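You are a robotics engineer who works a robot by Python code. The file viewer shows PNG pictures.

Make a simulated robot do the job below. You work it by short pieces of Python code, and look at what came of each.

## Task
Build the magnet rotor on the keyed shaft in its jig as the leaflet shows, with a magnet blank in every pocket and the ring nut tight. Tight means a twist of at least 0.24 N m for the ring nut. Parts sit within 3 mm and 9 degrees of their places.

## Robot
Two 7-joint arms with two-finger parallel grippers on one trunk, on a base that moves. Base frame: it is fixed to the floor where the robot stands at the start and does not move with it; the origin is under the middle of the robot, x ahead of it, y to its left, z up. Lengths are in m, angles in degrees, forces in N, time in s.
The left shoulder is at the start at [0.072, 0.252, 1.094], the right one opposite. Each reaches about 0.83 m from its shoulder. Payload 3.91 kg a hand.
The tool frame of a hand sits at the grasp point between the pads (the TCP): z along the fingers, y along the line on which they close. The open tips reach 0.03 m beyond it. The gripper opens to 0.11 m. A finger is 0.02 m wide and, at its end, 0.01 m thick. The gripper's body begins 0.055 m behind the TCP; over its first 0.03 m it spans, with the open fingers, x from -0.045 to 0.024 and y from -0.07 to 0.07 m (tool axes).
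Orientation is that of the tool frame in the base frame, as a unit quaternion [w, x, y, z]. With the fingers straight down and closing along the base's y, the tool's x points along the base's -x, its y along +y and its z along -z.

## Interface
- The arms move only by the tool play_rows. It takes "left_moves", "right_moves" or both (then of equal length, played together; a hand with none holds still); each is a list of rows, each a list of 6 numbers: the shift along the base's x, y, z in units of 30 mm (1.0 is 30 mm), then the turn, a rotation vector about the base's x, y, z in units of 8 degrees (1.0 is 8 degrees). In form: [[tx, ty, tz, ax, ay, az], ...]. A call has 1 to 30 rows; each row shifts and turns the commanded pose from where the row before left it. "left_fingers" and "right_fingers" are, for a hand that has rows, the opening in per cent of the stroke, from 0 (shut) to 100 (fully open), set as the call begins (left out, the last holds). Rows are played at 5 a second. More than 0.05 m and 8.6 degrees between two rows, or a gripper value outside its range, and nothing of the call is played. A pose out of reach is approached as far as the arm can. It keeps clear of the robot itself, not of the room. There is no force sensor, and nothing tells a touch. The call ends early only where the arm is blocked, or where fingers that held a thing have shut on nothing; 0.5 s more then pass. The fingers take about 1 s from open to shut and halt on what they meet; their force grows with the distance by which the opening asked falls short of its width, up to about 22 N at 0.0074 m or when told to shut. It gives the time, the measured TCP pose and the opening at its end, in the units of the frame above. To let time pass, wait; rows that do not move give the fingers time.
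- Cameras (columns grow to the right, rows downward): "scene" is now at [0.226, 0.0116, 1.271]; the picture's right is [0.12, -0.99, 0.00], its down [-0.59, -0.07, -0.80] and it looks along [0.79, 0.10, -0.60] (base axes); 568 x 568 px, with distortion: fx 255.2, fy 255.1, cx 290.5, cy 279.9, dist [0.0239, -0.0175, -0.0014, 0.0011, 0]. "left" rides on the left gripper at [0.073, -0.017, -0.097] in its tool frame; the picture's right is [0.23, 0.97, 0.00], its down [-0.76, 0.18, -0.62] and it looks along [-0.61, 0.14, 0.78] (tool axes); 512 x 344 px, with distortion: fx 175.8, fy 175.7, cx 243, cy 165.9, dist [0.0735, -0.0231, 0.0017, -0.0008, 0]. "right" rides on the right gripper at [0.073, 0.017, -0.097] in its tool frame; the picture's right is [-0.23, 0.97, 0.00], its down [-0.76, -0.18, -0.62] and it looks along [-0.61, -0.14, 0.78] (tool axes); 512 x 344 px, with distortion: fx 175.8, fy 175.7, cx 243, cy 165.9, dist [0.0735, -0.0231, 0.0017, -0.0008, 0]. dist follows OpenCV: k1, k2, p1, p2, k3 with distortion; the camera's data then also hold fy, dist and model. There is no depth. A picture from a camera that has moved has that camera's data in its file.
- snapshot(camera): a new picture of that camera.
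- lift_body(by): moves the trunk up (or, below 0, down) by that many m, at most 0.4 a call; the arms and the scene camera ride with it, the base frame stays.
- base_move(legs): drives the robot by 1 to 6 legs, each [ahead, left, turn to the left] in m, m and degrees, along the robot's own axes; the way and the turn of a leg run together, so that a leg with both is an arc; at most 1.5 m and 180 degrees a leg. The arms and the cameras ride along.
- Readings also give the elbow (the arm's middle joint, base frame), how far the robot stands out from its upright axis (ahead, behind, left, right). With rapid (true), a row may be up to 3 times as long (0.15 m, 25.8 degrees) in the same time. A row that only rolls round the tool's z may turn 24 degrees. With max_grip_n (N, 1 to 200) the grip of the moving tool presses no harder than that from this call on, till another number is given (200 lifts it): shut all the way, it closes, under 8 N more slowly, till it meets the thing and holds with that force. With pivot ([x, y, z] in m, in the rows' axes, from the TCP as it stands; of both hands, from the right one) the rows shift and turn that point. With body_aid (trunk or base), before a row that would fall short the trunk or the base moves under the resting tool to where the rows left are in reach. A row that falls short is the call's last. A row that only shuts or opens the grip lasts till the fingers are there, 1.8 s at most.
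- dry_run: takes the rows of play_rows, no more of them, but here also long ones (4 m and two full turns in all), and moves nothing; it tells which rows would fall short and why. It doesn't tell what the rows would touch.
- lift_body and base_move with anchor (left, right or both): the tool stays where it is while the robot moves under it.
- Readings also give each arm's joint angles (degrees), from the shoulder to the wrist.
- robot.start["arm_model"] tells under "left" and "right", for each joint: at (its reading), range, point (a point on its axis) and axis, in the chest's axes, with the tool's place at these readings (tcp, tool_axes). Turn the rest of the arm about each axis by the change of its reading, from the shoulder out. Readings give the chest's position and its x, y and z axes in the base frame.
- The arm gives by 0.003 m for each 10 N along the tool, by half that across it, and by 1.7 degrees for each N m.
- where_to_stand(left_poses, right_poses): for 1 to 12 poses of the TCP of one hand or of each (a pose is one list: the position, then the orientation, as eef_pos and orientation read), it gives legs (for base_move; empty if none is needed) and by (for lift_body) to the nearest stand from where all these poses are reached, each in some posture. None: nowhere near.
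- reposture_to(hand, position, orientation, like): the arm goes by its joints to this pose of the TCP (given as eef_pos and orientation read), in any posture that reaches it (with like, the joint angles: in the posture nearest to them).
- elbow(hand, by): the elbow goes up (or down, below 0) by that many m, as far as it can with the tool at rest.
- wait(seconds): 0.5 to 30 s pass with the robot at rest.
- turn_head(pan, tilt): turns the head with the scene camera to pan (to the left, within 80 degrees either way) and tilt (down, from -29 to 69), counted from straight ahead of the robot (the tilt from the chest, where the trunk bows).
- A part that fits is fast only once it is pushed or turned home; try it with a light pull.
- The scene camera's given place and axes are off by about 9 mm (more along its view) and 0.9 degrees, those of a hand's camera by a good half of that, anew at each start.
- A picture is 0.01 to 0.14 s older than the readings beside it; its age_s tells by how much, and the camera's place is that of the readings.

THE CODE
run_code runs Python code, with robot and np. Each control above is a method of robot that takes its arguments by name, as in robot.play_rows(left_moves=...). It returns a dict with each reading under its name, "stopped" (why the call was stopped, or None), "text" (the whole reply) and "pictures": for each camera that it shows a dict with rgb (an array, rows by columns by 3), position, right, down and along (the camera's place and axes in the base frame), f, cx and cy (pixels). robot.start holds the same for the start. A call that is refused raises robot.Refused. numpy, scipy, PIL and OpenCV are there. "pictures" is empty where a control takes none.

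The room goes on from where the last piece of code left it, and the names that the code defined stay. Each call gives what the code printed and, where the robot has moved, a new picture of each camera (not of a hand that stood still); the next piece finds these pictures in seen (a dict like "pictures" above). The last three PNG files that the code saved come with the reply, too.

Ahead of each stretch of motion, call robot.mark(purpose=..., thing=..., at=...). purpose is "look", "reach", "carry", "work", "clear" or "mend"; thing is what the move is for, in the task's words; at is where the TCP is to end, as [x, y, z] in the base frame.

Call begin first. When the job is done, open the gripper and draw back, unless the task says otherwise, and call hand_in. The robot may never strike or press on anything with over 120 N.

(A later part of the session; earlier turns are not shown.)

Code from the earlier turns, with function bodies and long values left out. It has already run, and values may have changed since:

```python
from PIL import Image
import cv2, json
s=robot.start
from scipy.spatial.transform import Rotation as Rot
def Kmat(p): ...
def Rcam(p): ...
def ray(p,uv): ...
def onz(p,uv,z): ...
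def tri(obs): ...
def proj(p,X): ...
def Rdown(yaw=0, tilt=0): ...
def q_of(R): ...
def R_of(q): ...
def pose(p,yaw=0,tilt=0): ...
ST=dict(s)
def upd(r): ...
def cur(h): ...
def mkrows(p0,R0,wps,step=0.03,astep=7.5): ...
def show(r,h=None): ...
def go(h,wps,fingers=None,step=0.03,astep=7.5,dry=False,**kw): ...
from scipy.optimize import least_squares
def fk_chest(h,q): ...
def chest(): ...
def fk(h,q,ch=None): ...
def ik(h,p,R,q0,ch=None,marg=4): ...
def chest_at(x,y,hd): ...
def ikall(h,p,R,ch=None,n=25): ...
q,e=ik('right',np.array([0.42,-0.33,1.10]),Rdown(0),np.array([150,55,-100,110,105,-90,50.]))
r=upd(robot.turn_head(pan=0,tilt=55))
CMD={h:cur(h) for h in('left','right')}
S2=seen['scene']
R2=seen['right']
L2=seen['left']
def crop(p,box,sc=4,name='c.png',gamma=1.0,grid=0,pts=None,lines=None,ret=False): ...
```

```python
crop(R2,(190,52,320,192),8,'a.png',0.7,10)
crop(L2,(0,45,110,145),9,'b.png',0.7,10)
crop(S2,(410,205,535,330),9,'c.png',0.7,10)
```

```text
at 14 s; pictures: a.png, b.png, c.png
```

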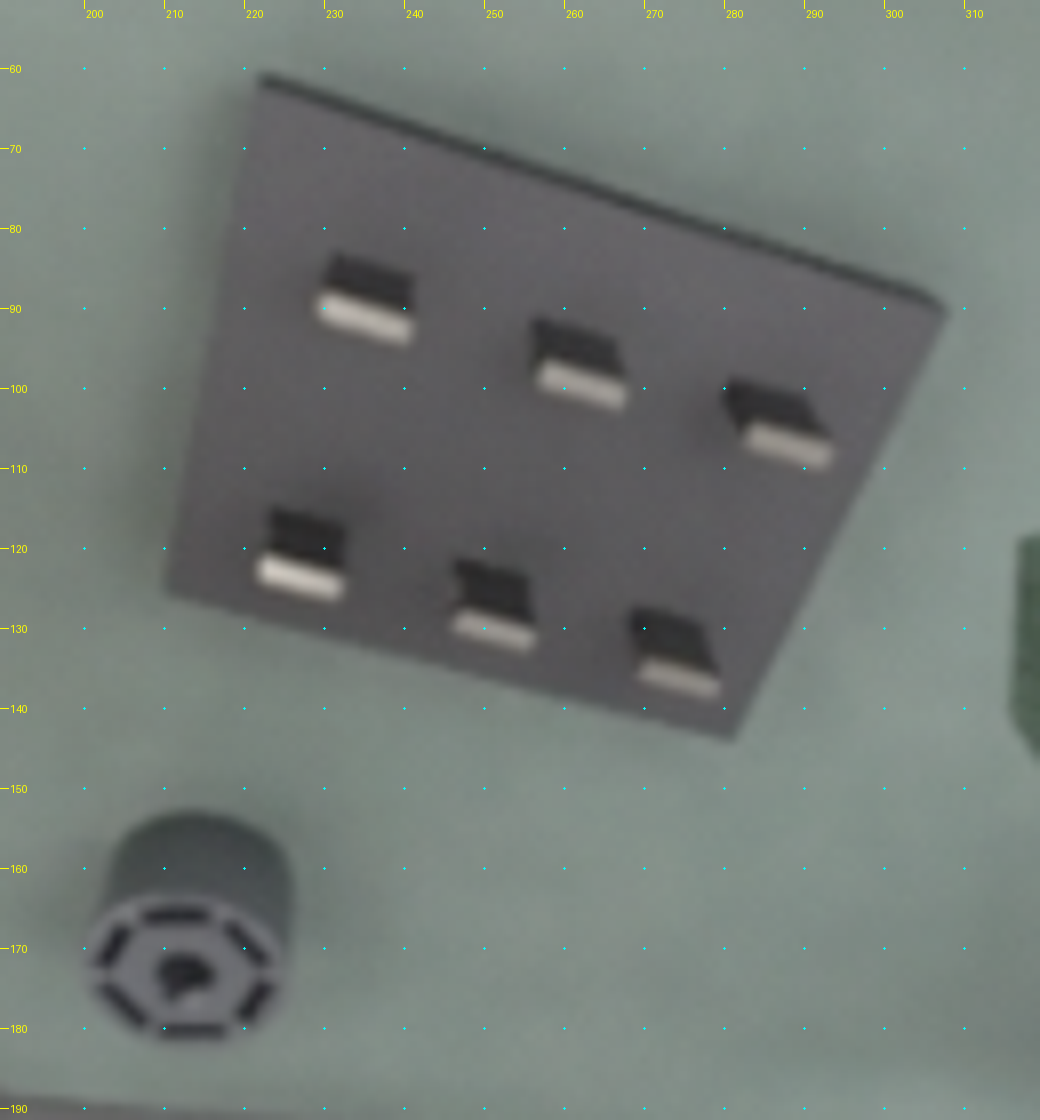

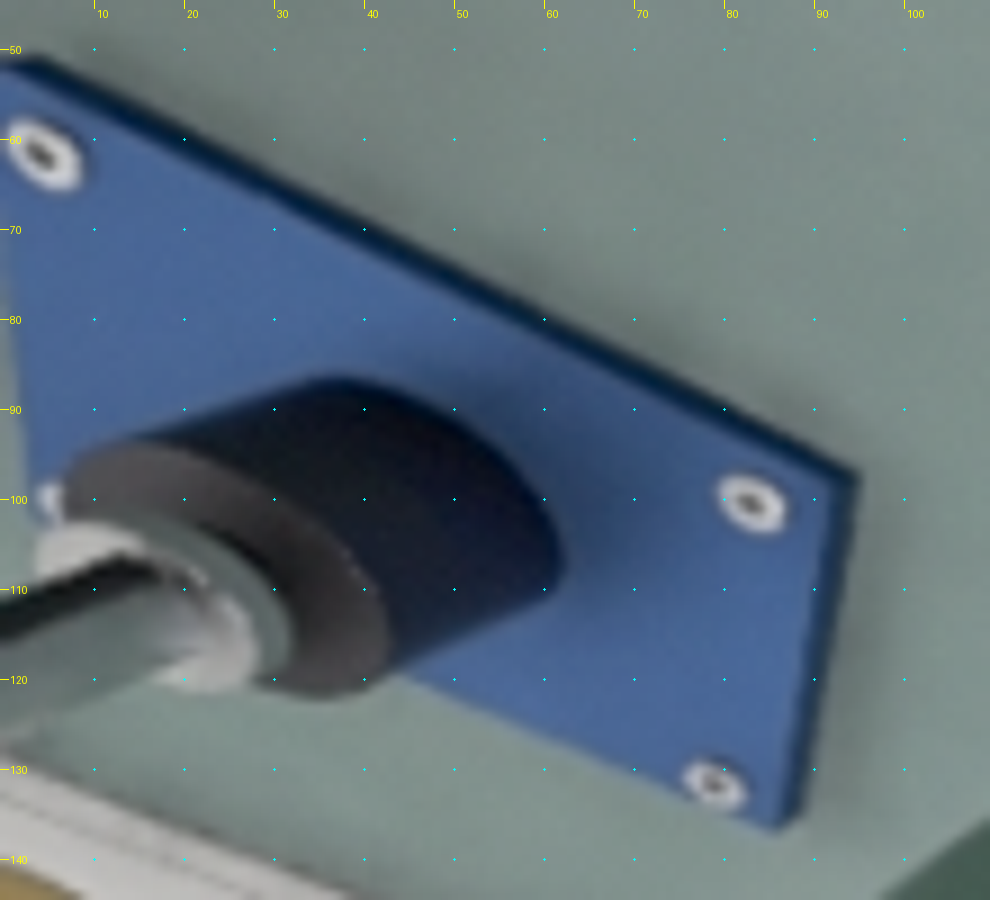

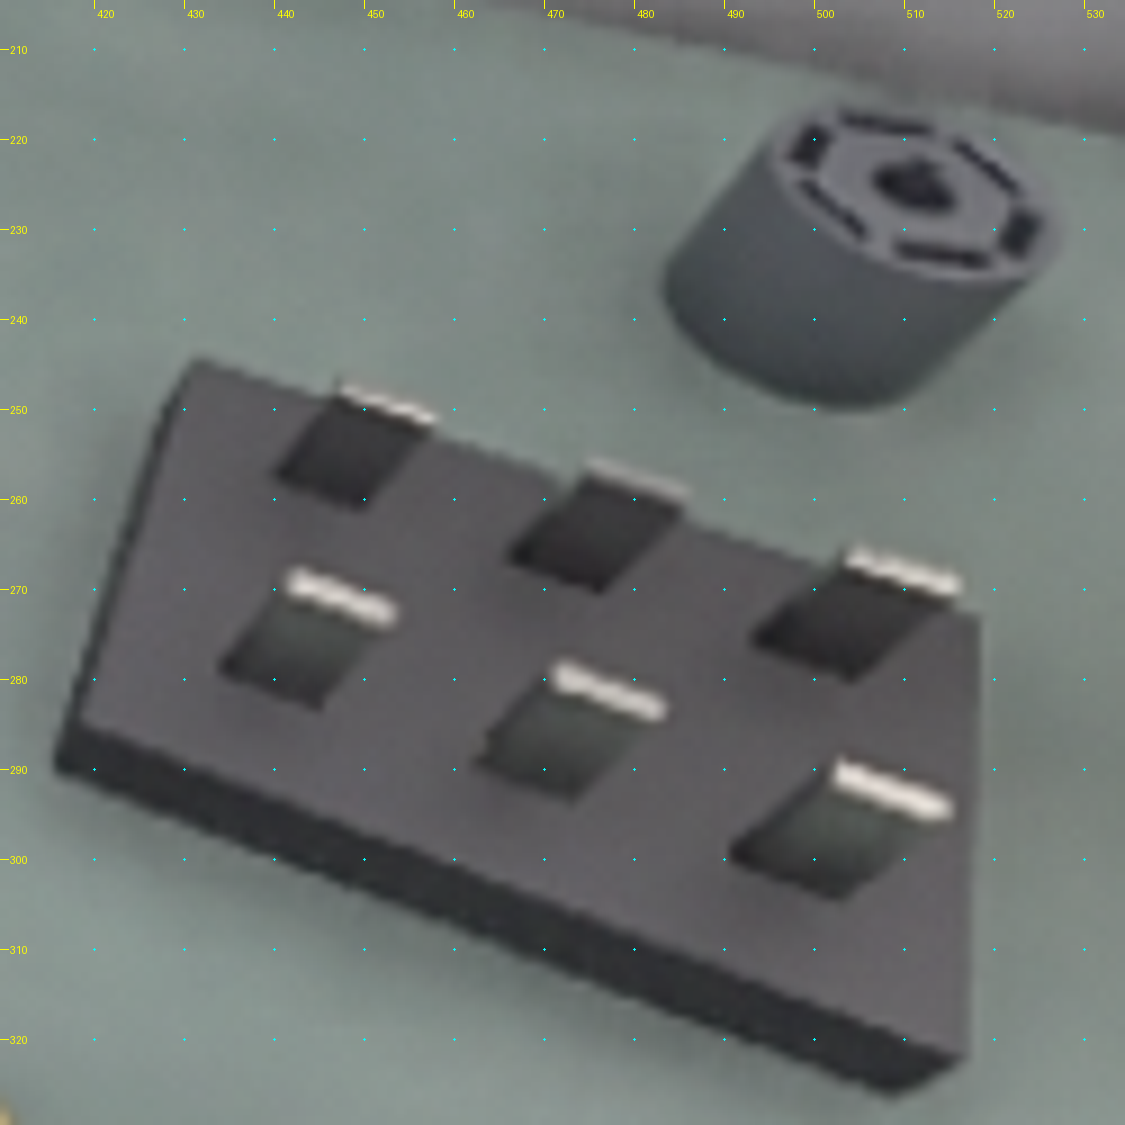

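```python
obs0={
'sFR':[(S2,(253.5,321.6)),(L2,(4.2,61.6)),(R2,(484,49))],
'sFL':[(S2,(199.7,302.4)),(L2,(83,100.4))],
'sBL':[(S2,(220.7,271.3)),(L2,(78.9,131.8))],
'm0':[(S2,(447.5,271)),(R2,(288.1,107.1))],
'm1':[(S2,(477.2,281.5)),(R2,(262.2,99.6))],
'm2':[(S2,(508.6,292.4)),(R2,(235.1,91.3))],
'm3':[(S2,(452.7,249.5)),(R2,(274.4,136.3))],
'm4':[(S2,(480.4,258.3)),(R2,(251.3,130.2))],
'm5':[(S2,(509.8,268.1)),(R2,(227,123.6))],
'core':[(S2,(511,225.6)),(R2,(212.5,173.2))],
'dB':[(S2,(393,333.2)),(R2,(353,14))],
'nut':[(S2,(105.5,317.5)),(L2,(177,106))],
'trayFL':[(S2,(418.6,284.6)),(R2,(308,90.8))],
'trayFR':[(S2,(517,322)),(R2,(221.8,62.5))],
'trayBL':[(S2,(431.4,244.2)),(R2,(281.3,144.2))],
'trayBR':[(S2,(518.5,273.3)),(R2,(209.7,125.8))],
'trayFRb':[(S2,(508.7,326.8)),(R2,(222.4,60.2))],
}
for k,o in obs0.items():
    X,e=tri(o);print(k,X,np.round(e,4))
def ortho(p,c,z,half=0.04,res=0.0001):
    n=int(2*half/res);g=(np.arange(n)-n/2+.5)*res
    X=c[0]-g[:,None]+0*g[None,:];Y=c[1]-g[None,:]+0*g[:,None]
    uv=proj(p,np.c_[X.ravel(),Y.ravel(),np.full(n*n,z)]).astype(np.float32).reshape(n,n,2)
    return cv2.remap(p['rgb'],uv[...,0],uv[...,1],cv2.INTER_CUBIC)
def proj(p,X):
    X=np.atleast_2d(np.array(X,float)); Xc=(X-p['position'])@Rcam(p)
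    x=Xc[:,0]/Xc[:,2];y=Xc[:,1]/Xc[:,2];k1,k2,p1,p2,k3=p['dist'];r2=x*x+y*y;k=1+k1*r2+k2*r2*r2
    return np.c_[p['f']*(x*k+2*p1*x*y+p2*(r2+2*x*x))+p['cx'],p['fy']*(y*k+p1*(r2+2*y*y)+2*p2*x*y)+p['cy']]
print(onz(S2,(401,434),0.845))
a=robot.snapshot(camera='left')['pictures']['left'];print(np.abs(a['rgb'].astype(float)-L2['rgb']).mean(),a['position'],L2['position'],repr(a['right'][0]))
```

```text
sFR [0.8269 0.2307 0.8568] [0.0245 0.0293 0.0478]
sFL [0.803  0.3311 0.8732] [0.0028 0.0028]
sBL [0.872  0.3235 0.8733] [0.0026 0.0026]
m0 [ 0.957  -0.056   0.8992] [0.0014 0.0014]
m1 [ 0.9463 -0.1009  0.8986] [0.0009 0.0009]
m2 [ 0.9353 -0.1456  0.8988] [0.0002 0.0002]
m3 [ 1.0141 -0.0706  0.8962] [0.0021 0.0021]
m4 [ 1.0036 -0.1154  0.8958] [0.0012 0.0012]
m5 [ 0.9925 -0.1606  0.8954] [0.0006 0.0006]
core [ 1.1271 -0.1993  0.8803] [0.0008 0.0008]
dB [0.8383 0.0178 0.8638] [0.0016 0.0016]
nut [0.7403 0.4661 0.8699] [0.003 0.003]
trayFL [ 0.9377 -0.0199  0.8725] [0.0014 0.0014]
trayFR [ 0.9006 -0.1673  0.8731] [0. 0.]
trayBL [ 1.0471 -0.0471  0.87  ] [0.0022 0.0022]
trayBR [ 1.0124 -0.1977  0.8665] [0.0002 0.0002]
trayFRb [ 0.9006 -0.1675  0.8544] [0.0005 0.0005]
[ 0.7025 -0.0031  0.845 ]
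15.77791151889535 [0.5849 0.5143 1.1764] [0.5849 0.5143 1.1764] np.float64(-0.4693)
at 14 s; pictures: none, as the robot has not moved
```

```python
def save(ims,name):
    ims=[np.array(i) for i in ims];H=max(i.shape[0] for i in ims)
    Image.fromarray(np.hstack([np.pad(i,((0,H-i.shape[0]),(0,4),(0,0))) for i in ims]).astype(np.uint8)).save(name)
cB=onz(S2,(393,333.2),0.864);cA=onz(S2,(401.3,434),0.864);print(cA,cB)
save([ortho(S2,cA,.864,res=.0002),ortho(S2,cB,.864,res=.0002),ortho(R2,cB,.864,res=.0002)],'a.png')
scr=[onz(S2,uv,0.868) for uv in [(253.5,321.6),(199.7,302.4),(220.7,271.3),(270.7,287.7)]];print(np.array(scr));J=np.mean(scr,0);print(J)
for n,uv in [('top',(219,240)),('thr top',(222,248.5)),('thr bot',(223.5,254.5)),('collar',(230.7,278)),('boss',(232,283.5))]:
    o,d=ray(S2,uv);t=((J-o)[:2]@d[:2])/(d[:2]@d[:2]);print(n,o+t*d)
save([a['rgb'],L2['rgb']],'b.png')
```

```text
[0.6995 0.0029 0.864 ] [0.8367 0.017  0.864 ]
[[0.7978 0.2354 0.868 ]
 [0.8084 0.3351 0.868 ]
 [0.8784 0.3276 0.868 ]
 [0.8673 0.2281 0.868 ]]
[0.838  0.2816 0.868 ]
top [0.8389 0.2803 1.0019]
thr top [0.8391 0.2801 0.9855]
thr bot [0.8387 0.2806 0.9734]
collar [0.8383 0.2812 0.9178]
boss [0.8378 0.2818 0.9029]
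at 14 s; pictures: a.png, b.png
```

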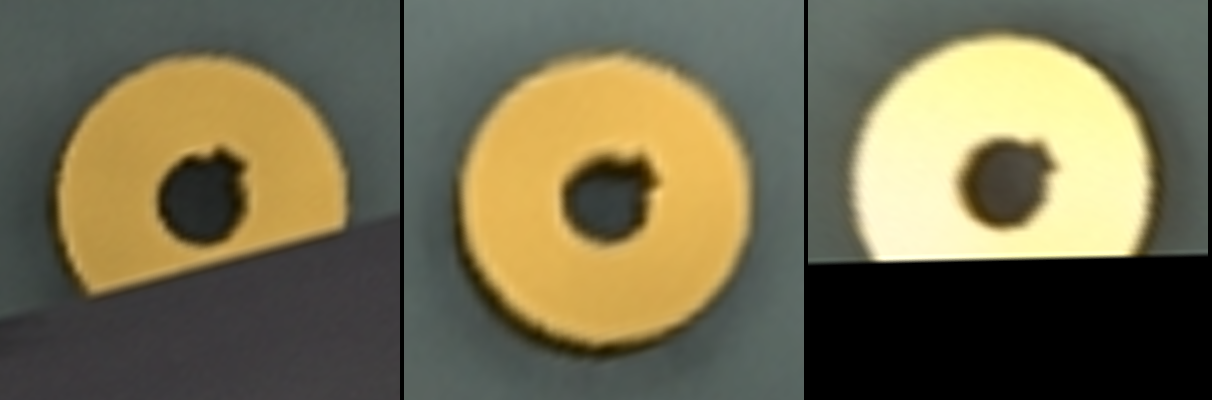

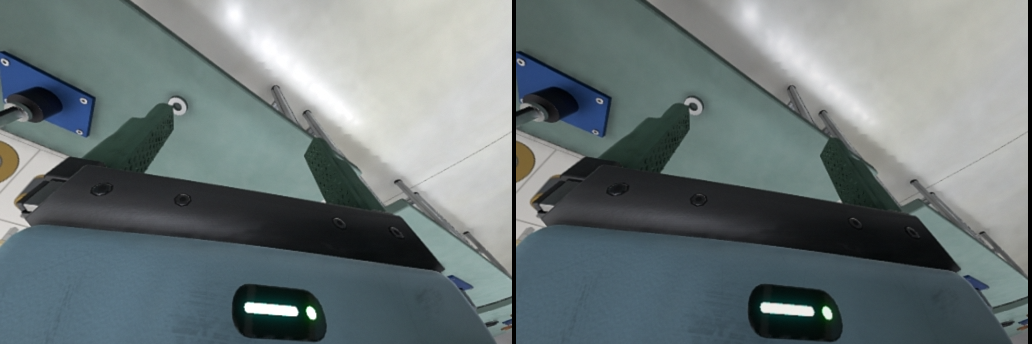

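```python
wl=[((0.75,0.34,1.065),Rdown(15)),((0.77,0.20,1.05),Rdown(55)),((0.72,0.05,0.98),Rdown(105)),((0.70,0.003,0.92),Rdown(125)),((0.70,0.003,0.89),Rdown(125))]
def dry(h,wps):
    rows,_,_=mkrows(*CMD[h],wps,0.1,25);print(len(rows),robot.dry_run(**{h+'_moves':rows})['text'])
dry('left',wl)
q=np.array(ST['left_joint angles'])
for p,R in wl:
    q,e=ik('left',np.array(p),R,q);print(q.round(0),round(e,2),fk('left',q)[2][3])
# nominal mounts
def mount(h,pic,p,R):
    Rm=R.as_matrix();return Rm.T@(pic['position']-p),Rm.T@Rcam(pic)
for h,pic in [('left',L2),('right',R2)]:
    print(h,*mount(h,pic,*cur(h)),sep='\n')
    print(*mount(h,s['pictures'][h],np.array(s[h+'_eef_pos']),R_of(s[h+'_orientation'])),sep='\n')
```

```text
9 left hand would fall short: row 8, 9 (row 8: the arm would meet the robot's body; short by 0.057 m and 14.0 degrees; another posture of the arm reaches the last pose; with body_aid the robot looks for a place from which the rows are in reach)
[147.  46. -88. 125. -63.  96. -99.] 0.0 [0.6043 0.608  1.2079]
[150.  21. -92. 117. -61.  85. -45.] 0.0 [0.6891 0.4976 1.2517]
[152.  -7. -97. 112. -63.  70.  22.] 0.0 [0.7285 0.3442 1.2628]
[143. -17. -98. 108. -73.  69.  50.] 0.0 [0.7499 0.2908 1.2095]
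[ 137.  -18. -100.  108.  -79.   71.   53.] 0.0 [0.7604 0.29   1.1757]
left
[ 0.0735 -0.0176 -0.0955]
[[ 0.2259 -0.7615 -0.6074]
 [ 0.9742  0.1769  0.1405]
 [ 0.0003 -0.6236  0.7818]]
[ 0.0739 -0.0179 -0.0977]
[[ 0.2306 -0.7613 -0.6061]
 [ 0.973   0.181   0.1431]
 [ 0.0007 -0.6227  0.7825]]
right
[ 0.0727  0.0174 -0.097 ]
[[-0.2299 -0.7595 -0.6085]
 [ 0.9732 -0.1805 -0.1427]
 [-0.0014 -0.625   0.7806]]
[ 0.0729  0.0154 -0.0969]
[[-0.2266 -0.7618 -0.6069]
 [ 0.9741 -0.1762 -0.1425]
 [ 0.0016 -0.6234  0.7819]]
at 14 s; pictures: scene
```

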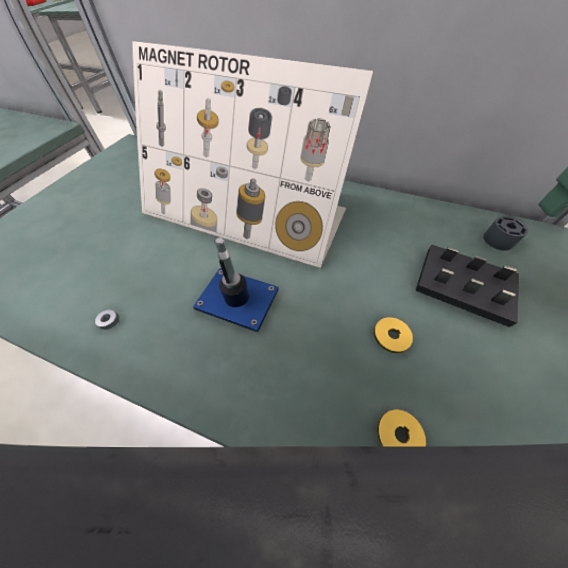

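```python
print(robot.where_to_stand(left_poses=[pose((0.70,0.003,0.89),125),pose((0.70,0.003,0.96),125),pose((0.838,0.281,1.05),-20)])['text'])
print(robot.where_to_stand(left_poses=[pose((0.837,0.017,0.89),110),pose((0.838,0.281,1.05),-20),pose((0.838,0.281,.94),-20),pose((0.74,0.466,.89),0)],
  right_poses=[pose((1.11,-0.2,0.89),0),pose((0.94,-0.1,0.91),76),pose((0.838,0.281,1.05),60),pose((0.838,0.281,.95),60)])['text'])
wl=[((0.75,0.34,1.065),Rdown(15)),((0.79,0.20,1.05),Rdown(55)),((0.83,0.04,0.98),Rdown(100)),((0.837,0.017,0.92),Rdown(110)),((0.837,0.017,0.89),Rdown(110))]
dry('left',wl+[((0.837,0.017,0.95),Rdown(110)),((0.838,0.2,1.06),Rdown(0)),((0.838,0.281,1.05),Rdown(-22)),((0.838,0.281,.945),Rdown(-22))])
q=np.array(ST['left_joint angles'])
for p,R in wl:
    q,e=ik('left',np.array(p),R,q);print(q.round(0),round(e,2),fk('left',q)[2][3])
```

```text
legs: []
by: 0.1
legs: [[0.075, 0.0, 0.0]]
by: 0.1
18 left hand would fall short: row 7 (row 7: the arm would meet the robot's body; short by 0.007 m and 2.0 degrees; another posture of the arm reaches the last pose; with body_aid the robot looks for a place from which the rows are in reach)
[147.  46. -88. 125. -63.  96. -99.] 0.0 [0.6043 0.608  1.2079]
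[148.  20. -92. 113. -63.  87. -48.] 0.0 [0.6962 0.494  1.2437]
[142.  -9. -97.  89. -68.  80.   1.] 0.0 [0.7537 0.3363 1.2099]
[ 136.  -14. -101.   85.  -73.   77.   11.] 0.0 [0.7639 0.3103 1.1719]
[ 131.  -15. -102.   85.  -78.   76.   13.] 0.0 [0.769  0.3105 1.1469]
at 14 s; pictures: scene
```

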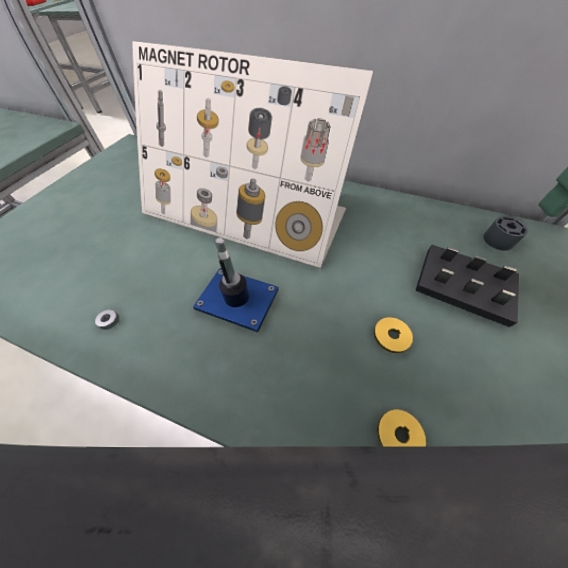

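```python
VIEWS={}
def keep(name,cam):
    r=robot.snapshot(camera=cam);p=r['pictures'][cam];p=dict(p);p['cam']=cam;p['st']=dict(ST);p['cmd']=dict(CMD);VIEWS[name]=p;return p
for n,c in [('S2','scene'),('L2','left'),('R2','right')]: keep(n,c)
robot.mark(purpose='reach',thing='first end disc',at=[0.65,0.55,1.18])
r=upd(robot.lift_body(by=0.1));print(r['text'])
CMD={h:cur(h) for h in('left','right')}
wl=[((0.75,0.34,1.065),Rdown(15)),((0.77,0.20,1.05),Rdown(55)),((0.72,0.05,0.98),Rdown(105)),((0.70,0.003,0.92),Rdown(125)),((0.70,0.003,0.89),Rdown(125))]
dry('left',wl+[((0.70,0.003,0.95),Rdown(125)),((0.8,0.2,1.06),Rdown(0)),((0.838,0.281,1.05),Rdown(-26)),((0.838,0.281,.945),Rdown(-26))])
```

```text
t: 15.4
left_eef_pos: [0.6531, 0.549, 1.179]
left_orientation: [-0.002, -0.128, 0.992, 0.0]
left_finger_gap: 0.11
left_joint angles: [126.0, 81.0, -74.6, 121.9, -69.6, 115.0, -134.2]
left_elbow: [0.4031, 0.663, 1.2295]
right_eef_pos: [0.926, -0.1329, 1.1988]
right_orientation: [0.0, -0.131, 0.991, 0.002]
right_finger_gap: 0.11
right_joint angles: [122.4, 60.6, -72.4, 107.4, 106.0, -114.8, 51.3]
right_elbow: [0.7877, -0.374, 1.2508]
trunk travel left (down, up): [-0.458, 0.056]
robot x, y, heading: [0.4346, 0.0775, 14.9]
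stands out: [0.472, 0.28, 0.646, 0.602]
chest position: [0.4603, 0.0846, 1.2075]
chest axes: [[0.9109, 0.2407, -0.3352], [-0.2555, 0.9668, 0.0], [0.3241, 0.0856, 0.9421]]
head pan, tilt: [-0.1, 54.9]
19 every row is in reach
at 15 s; pictures: scene, right, left
```

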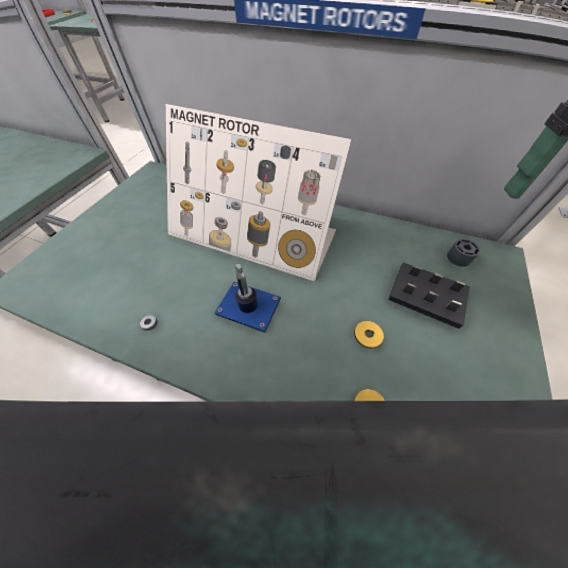

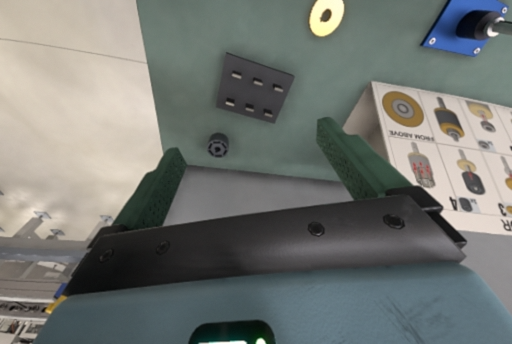

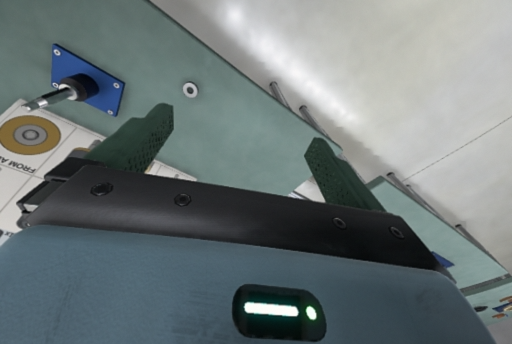

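```python
for n,c in [('S3','scene'),('L3','left'),('R3','right')]: keep(n,c)
MNT={}
for h,sg in[('left',1),('right',-1)]:
    ph=np.radians(13.2)*sg;th=np.radians(38.56)
    right=np.array([np.sin(ph),np.cos(ph),0]);rad=np.array([np.cos(ph),-np.sin(ph),0]);al=-rad*np.sin(th)+np.array([0,0,np.cos(th)])
    MNT[h]=(rad*0.075+np.array([0,0,-0.0968]),np.array([right,np.cross(al,right),al]).T)
print(MNT)
def vcam(h,p,R,m=None):
    t,M=m or MNT[h];Rm=R.as_matrix();c=dict(VIEWS['L2']);A=Rm@M
    c.update(position=np.array(p)+Rm@t,right=A[:,0],down=A[:,1],along=A[:,2]);return c
pts=[*scr,(0.838,0.281,1.002)]
for p,y in [((0.785,0.32,1.05),-15),((0.80,0.22,1.05),60)]: print(proj(vcam('left',p,Rdown(y)),pts).round())
robot.mark(purpose='look',thing='keyed shaft',at=[0.785,0.32,1.05])
r=go('left',[((0.785,0.32,1.05),Rdown(-15))])
keep('L4','left');keep('S4','scene')
crop(VIEWS['L4'],(160,40,330,200),6,'a.png',0.8,10)
```

```text
{'left': (array([ 0.073 , -0.0171, -0.0968]), array([[ 0.2284, -0.7613, -0.6069],
       [ 0.9736,  0.1786,  0.1423],
       [ 0.    , -0.6233,  0.782 ]])), 'right': (array([ 0.073 ,  0.0171, -0.0968]), array([[-0.2284, -0.7613, -0.6069],
       [ 0.9736, -0.1786, -0.1423],
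       [ 0.    , -0.6233,  0.782 ]]))}
[[188.  99.]
 [253. 104.]
 [249. 143.]
 [193. 139.]
 [209. 176.]]
[[247.  98.]
 [256. 152.]
 [220. 157.]
 [204. 107.]
 [227. 186.]]
t 18.1 stopped None
  left [0.7828 0.3191 1.051 ] ypr [-14.59   0.03   0.23] gap 0.11 q [109.7, 39.3, -83.2, 119.7, -86.4, 96.1, -128.7]
at 18 s; pictures: scene, left, a.png
```

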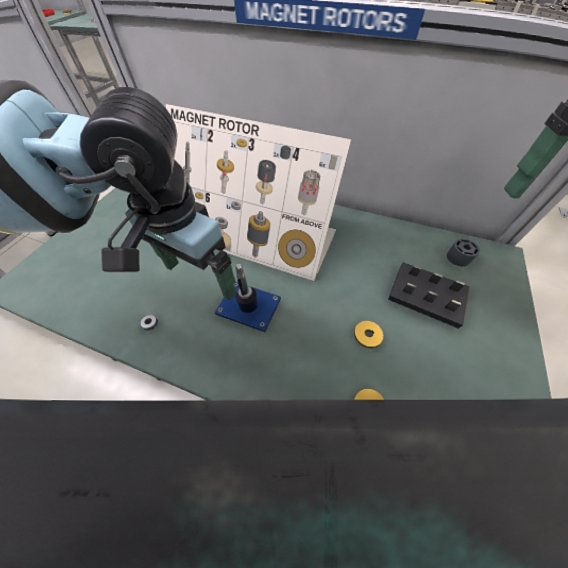

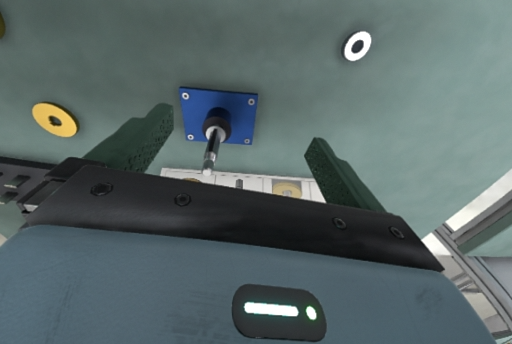

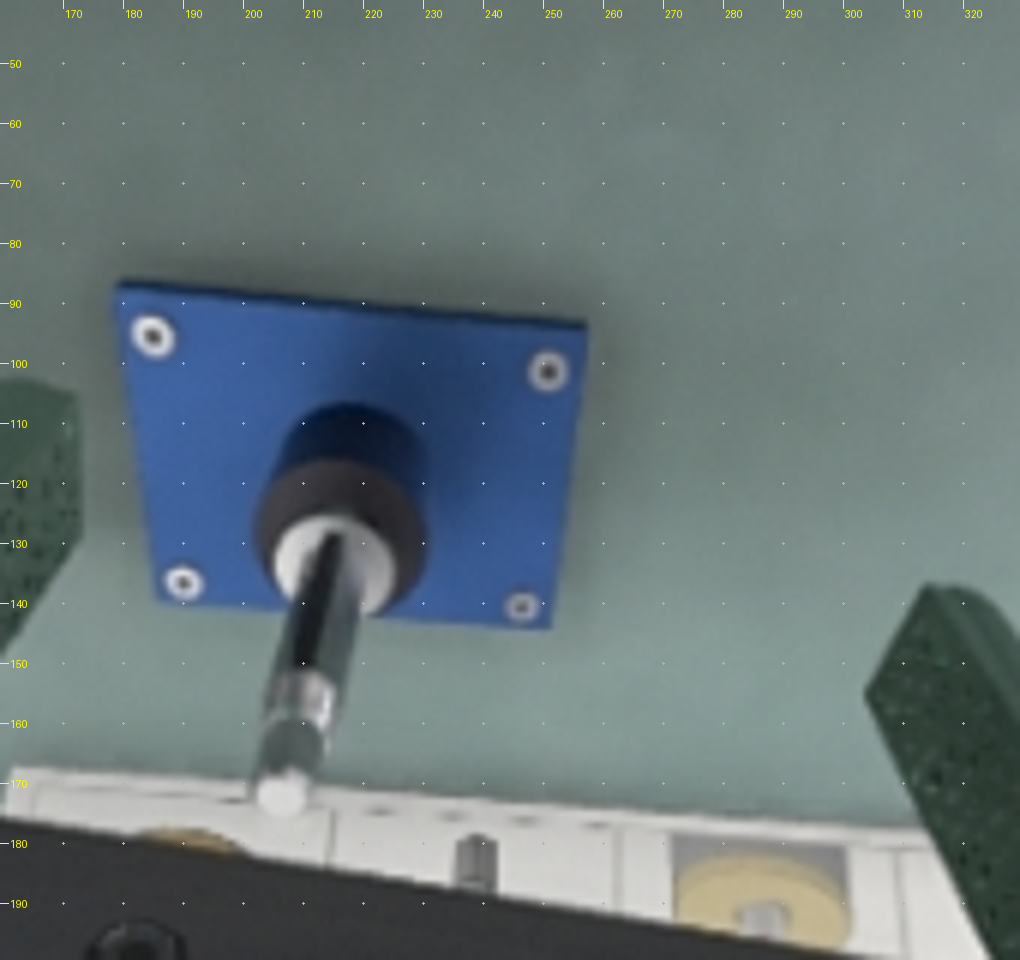

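```python
robot.mark(purpose='reach',thing='first end disc',at=[0.70,0.003,0.89])
r=go('left',[((0.805,0.225,1.05),Rdown(60))])
keep('L5','left')
r=go('left',[((0.712,-0.012,0.97),Rdown(125))])
keep('L6','left');keep('R6','right')
crop(VIEWS['L5'],(160,60,330,200),6,'a.png',0.8,10)
Image.fromarray(VIEWS['L5']['rgb']).save('b.png')
```

```text
t 20.4 stopped None
  left [0.8055 0.224  1.0519] ypr [60.26 -0.21  0.14] gap 0.11 q [112.7, 22.5, -86.3, 111.9, -85.5, 93.7, -44.8]
t 22.7 stopped None
  left [ 0.7107 -0.0123  0.9739] ypr [125.33  -0.67  -0.04] gap 0.11 q [105.1, -16.5, -94.0, 99.7, -94.0, 88.4, 47.0]
at 23 s; pictures: scene, left, a.png, b.png
```

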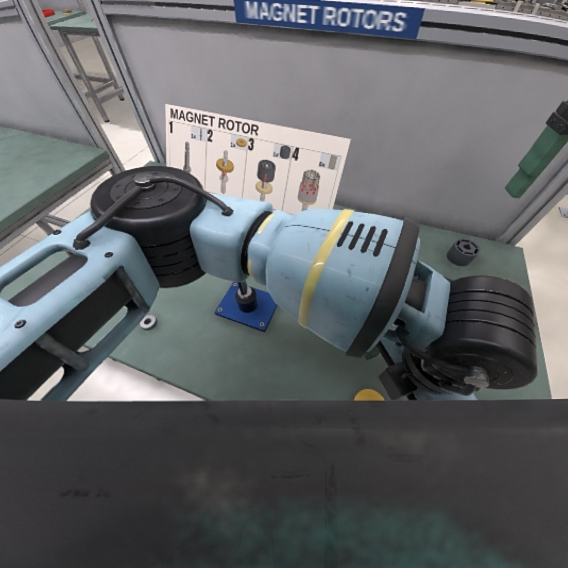

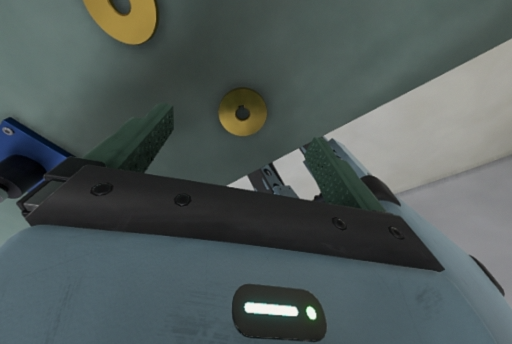

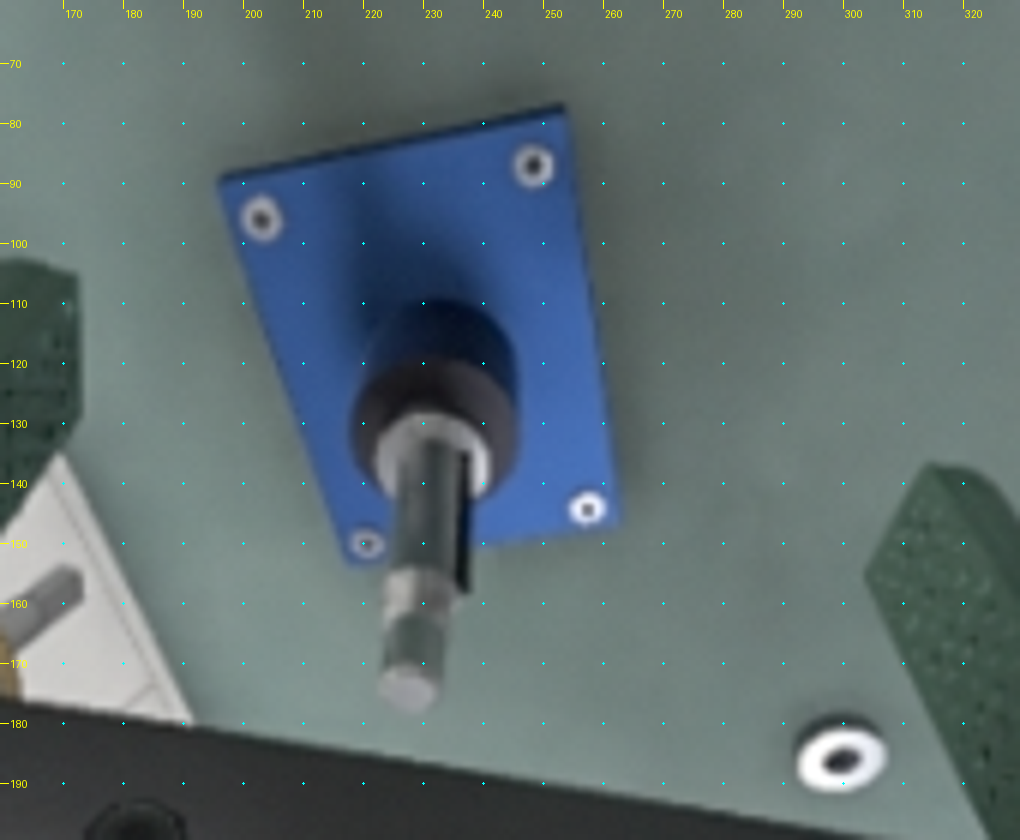

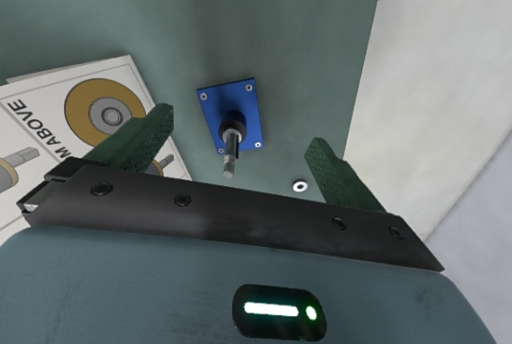

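```python
from scipy.ndimage import map_coordinates, gaussian_filter
def ypr(R): return (R*Rdown().inv()).as_euler('ZYX',degrees=True)
def tcp_ests(v):
    h=v['cam'];st=v['st'];t,M=MNT[h]
    Rc=Rot.from_matrix(Rcam(v)@M.T);pc=v['position']-Rc.apply(t)
    pr,Rr=np.array(st[h+'_eef_pos']),R_of(st[h+'_orientation'])
    pf,Rf,_=fk(h,st[h+'_joint angles'],(np.array(st['chest position']),np.array(st['chest axes']).T))
    return [(pc,Rc),(pr,Rr),(pf,Rot.from_matrix(Rf)),v['cmd'][h]]
for n,v in VIEWS.items():
    if v['cam']!='scene':
        print(n,v['st']['chest position'])
        for p,R in tcp_ests(v): print('   ',p,ypr(R).round(2))
```

```text
L2 [0.4882, 0.0922, 1.1034]
    [0.6512 0.5495 1.0796] [14.79 -0.02 -0.02]
    [0.6514 0.5503 1.0809] [14.93  0.    0.  ]
    [0.6521 0.5487 1.0801] [14.86 -0.02 -0.07]
    [0.6514 0.5503 1.0809] [14.93  0.    0.  ]
R2 [0.4882, 0.0922, 1.1034]
    [ 0.9256 -0.1341  1.1013] [15.08 -0.05  0.3 ]
    [ 0.9252 -0.1345  1.1009] [15.17  0.08  0.24]
    [ 0.9255 -0.1334  1.0991] [15.13  0.05  0.21]
    [ 0.9252 -0.1345  1.1009] [15.17  0.08  0.24]
L3 [0.4603, 0.0846, 1.2075]
    [0.6521 0.5491 1.1787] [14.78  0.19 -0.09]
    [0.6531 0.549  1.179 ] [14.7   0.23  0.03]
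    [0.653  0.5484 1.18  ] [14.76  0.14 -0.02]
    [0.6531 0.549  1.179 ] [14.7   0.23  0.03]
R3 [0.4603, 0.0846, 1.2075]
    [ 0.9267 -0.1336  1.2001] [15.06 -0.11  0.39]
    [ 0.926  -0.1329  1.1988] [15.06 -0.03  0.23]
    [ 0.9266 -0.1338  1.1991] [14.91 -0.09  0.35]
    [ 0.926  -0.1329  1.1988] [15.06 -0.03  0.23]
L4 [0.4587, 0.0853, 1.208]
    [0.7834 0.3204 1.0514] [-14.6    0.05   0.24]
    [0.7828 0.3191 1.051 ] [-14.59   0.03   0.23]
    [0.7846 0.3202 1.0509] [-14.5   -0.08   0.21]
    [0.785 0.32  1.05 ] [-15.   0.   0.]
L5 [0.4592, 0.0839, 1.2067]
    [0.8051 0.2237 1.0521] [60.19 -0.17  0.12]
    [0.8055 0.224  1.0519] [60.26 -0.21  0.14]
    [0.8047 0.223  1.0512] [60.37 -0.3   0.06]
    [0.805 0.225 1.05 ] [60.  0.  0.]
L6 [0.4591, 0.084, 1.2067]
    [ 0.7104 -0.0124  0.9736] [125.34  -0.69  -0.04]
    [ 0.7107 -0.0123  0.9739] [125.33  -0.67  -0.04]
    [ 0.7098 -0.0123  0.9713] [125.39  -0.7    0.05]
    [ 0.712 -0.012  0.97 ] [125.   0.   0.]
R6 [0.4591, 0.084, 1.2067]
    [ 0.9255 -0.1333  1.2017] [15.01 -0.12  0.39]
    [ 0.9248 -0.1334  1.2002] [14.95 -0.16  0.33]
    [ 0.9251 -0.1344  1.199 ] [14.94 -0.11  0.36]
    [ 0.926  -0.1329  1.1988] [15.06 -0.03  0.23]
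at 23 s; pictures: none, as the robot has not moved
```

```python
def fused(v):
    e=tcp_ests(v);p=0.4*e[0][0]+0.4*e[1][0]+0.2*(e[2][0]+[0,0,0.001])
    return p,Rot.concatenate([e[0][1],e[1][1],e[2][1]]).mean([.4,.35,.25])
def setpose(v,pos,A):
    c=dict(v);c.update(position=pos,right=A[:,0],down=A[:,1],along=A[:,2]);return c
def nominal(v):
    if 'nom' not in v:
        if v['cam']=='scene': v['nom']=(np.array(v['position']),Rot.from_matrix(Rcam(v)).as_matrix())
        else:
            p,R=fused(v);t,M=MNT[v['cam']];v['nom']=(p+R.apply(t),R.as_matrix()@M)
    return v['nom']
CAL={c:np.zeros(6) for c in('scene','left','right')};DV={}
rod=lambda w:cv2.Rodrigues(np.array(w,float))[0]
def cam(n,cal=None,dv=None):
    v=VIEWS[n];pos,A=nominal(v);c=CAL[v['cam']] if cal is None else cal;d=DV.get(n,np.zeros(6)) if dv is None else dv
    return setpose(v,pos+A@c[:3]+d[:3],rod(d[3:])@A@rod(c[3:]))
def samp(c,X,ch=None):
    uv=proj(c,X.reshape(-1,3));im=c['rgb'].astype(float)@np.array(ch if ch is not None else [.3,.59,.11])
    return map_coordinates(im,[uv[:,1],uv[:,0]],order=3,mode='nearest').reshape(X.shape[:-1])
def symcenter(c,X,rad,search=0.003,ch=None,res=None):
    # centre of point symmetry in the horizontal plane
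    res=res or rad/12;n=int((rad+search)/res)+3;g=np.arange(-n,n+1)*res
    G=np.stack(np.broadcast_arrays(X[0]+g[:,None],X[1]+g[None,:],X[2]),-1);I=samp(c,G,ch)
    m=int(rad/res);ii,jj=np.mgrid[-m:m+1,-m:m+1];k=(ii**2+jj**2<=m*m);ii=ii[k];jj=jj[k]
    def f(d):
        a=map_coordinates(I,[n+d[0]+ii,n+d[1]+jj],order=1);b=map_coordinates(I,[n+d[0]-ii,n+d[1]-jj],order=1);return (a-b)/(a.std()+1)
    S=int(search/res);best=min(((np.sum(f((i,j))**2),i,j) for i in range(-S,S+1) for j in range(-S,S+1)))
    o=least_squares(f,np.array(best[1:])+.01,diff_step=None)
    return X+np.r_[o.x*res,0],np.sqrt(np.mean(o.fun**2))
def circfit(c,X,r,w=0.002,ch=None,sign=-1,angs=None,it=3,fixr=False):
    X=np.array(X,float);a=np.radians(np.arange(0,360,4) if angs is None else angs);U=np.c_[np.cos(a),np.sin(a),0*a]
    for _ in range(it):
        rr=np.linspace(r-w,r+w,61);I=samp(c,X+U[:,None,:]*rr[None,:,None],ch);g=np.gradient(gaussian_filter(I,(0,2)),axis=1)
        g=np.abs(g) if sign==0 else g*sign
        k=g.argmax(1);E=X+U*rr[k][:,None];uv=proj(c,E);H,W=c['rgb'].shape[:2];ok=(k>1)&(k<59)&(uv[:,0]>2)&(uv[:,1]>2)&(uv[:,0]<W-3)&(uv[:,1]<H-3)
        o=least_squares(lambda p:(np.hypot(E[ok,0]-p[0],E[ok,1]-p[1])-(r if fixr else p[2]))*1000,[X[0],X[1],r],loss='cauchy',f_scale=.25)
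        X[:2]=o.x[:2];r=o.x[2]
    return X,r,np.median(np.abs(o.fun)),E[ok]
LM={k:np.array(v) for k,v in zip(['sFR','sFL','sBL','sBR'],scr)}
LM.update(dA=cA.copy(),dB=cB.copy(),nut=onz(S2,(105.5,317.5),.868),top=np.array([.8385,.281,1.002]))
for k in ['m0','m1','m2','m3','m4','m5','core']: LM[k]=onz(S2,obs0[k][0][1],0.898)
def sheet(names,keys,name,half=12,sc=4):
    from PIL import ImageDraw
    rows=[]
    for n in names:
        c=cam(n);row=[]
        for k in keys:
            uv=proj(c,LM[k])[0];u,v=np.round(uv).astype(int) if np.all(np.abs(uv)<2000) else (-99,-99)
            im=crop(c,(u-half,v-half,u+half,v+half),sc,ret=True,pts=[OBS.get((n,k),uv)]);ImageDraw.Draw(im).text((1,1),n+' '+k+('*' if (n,k) in OBS else ''),fill=(255,255,0));row.append(np.array(im))
        rows.append(np.hstack(row))
    Image.fromarray(np.vstack(rows)).save(name)
OBS={}
sheet(['S2','S3','L2','L3','L4','L5','L6','R2','R3'],list(LM),'a.png')
```

```text
at 23 s; pictures: a.png
```

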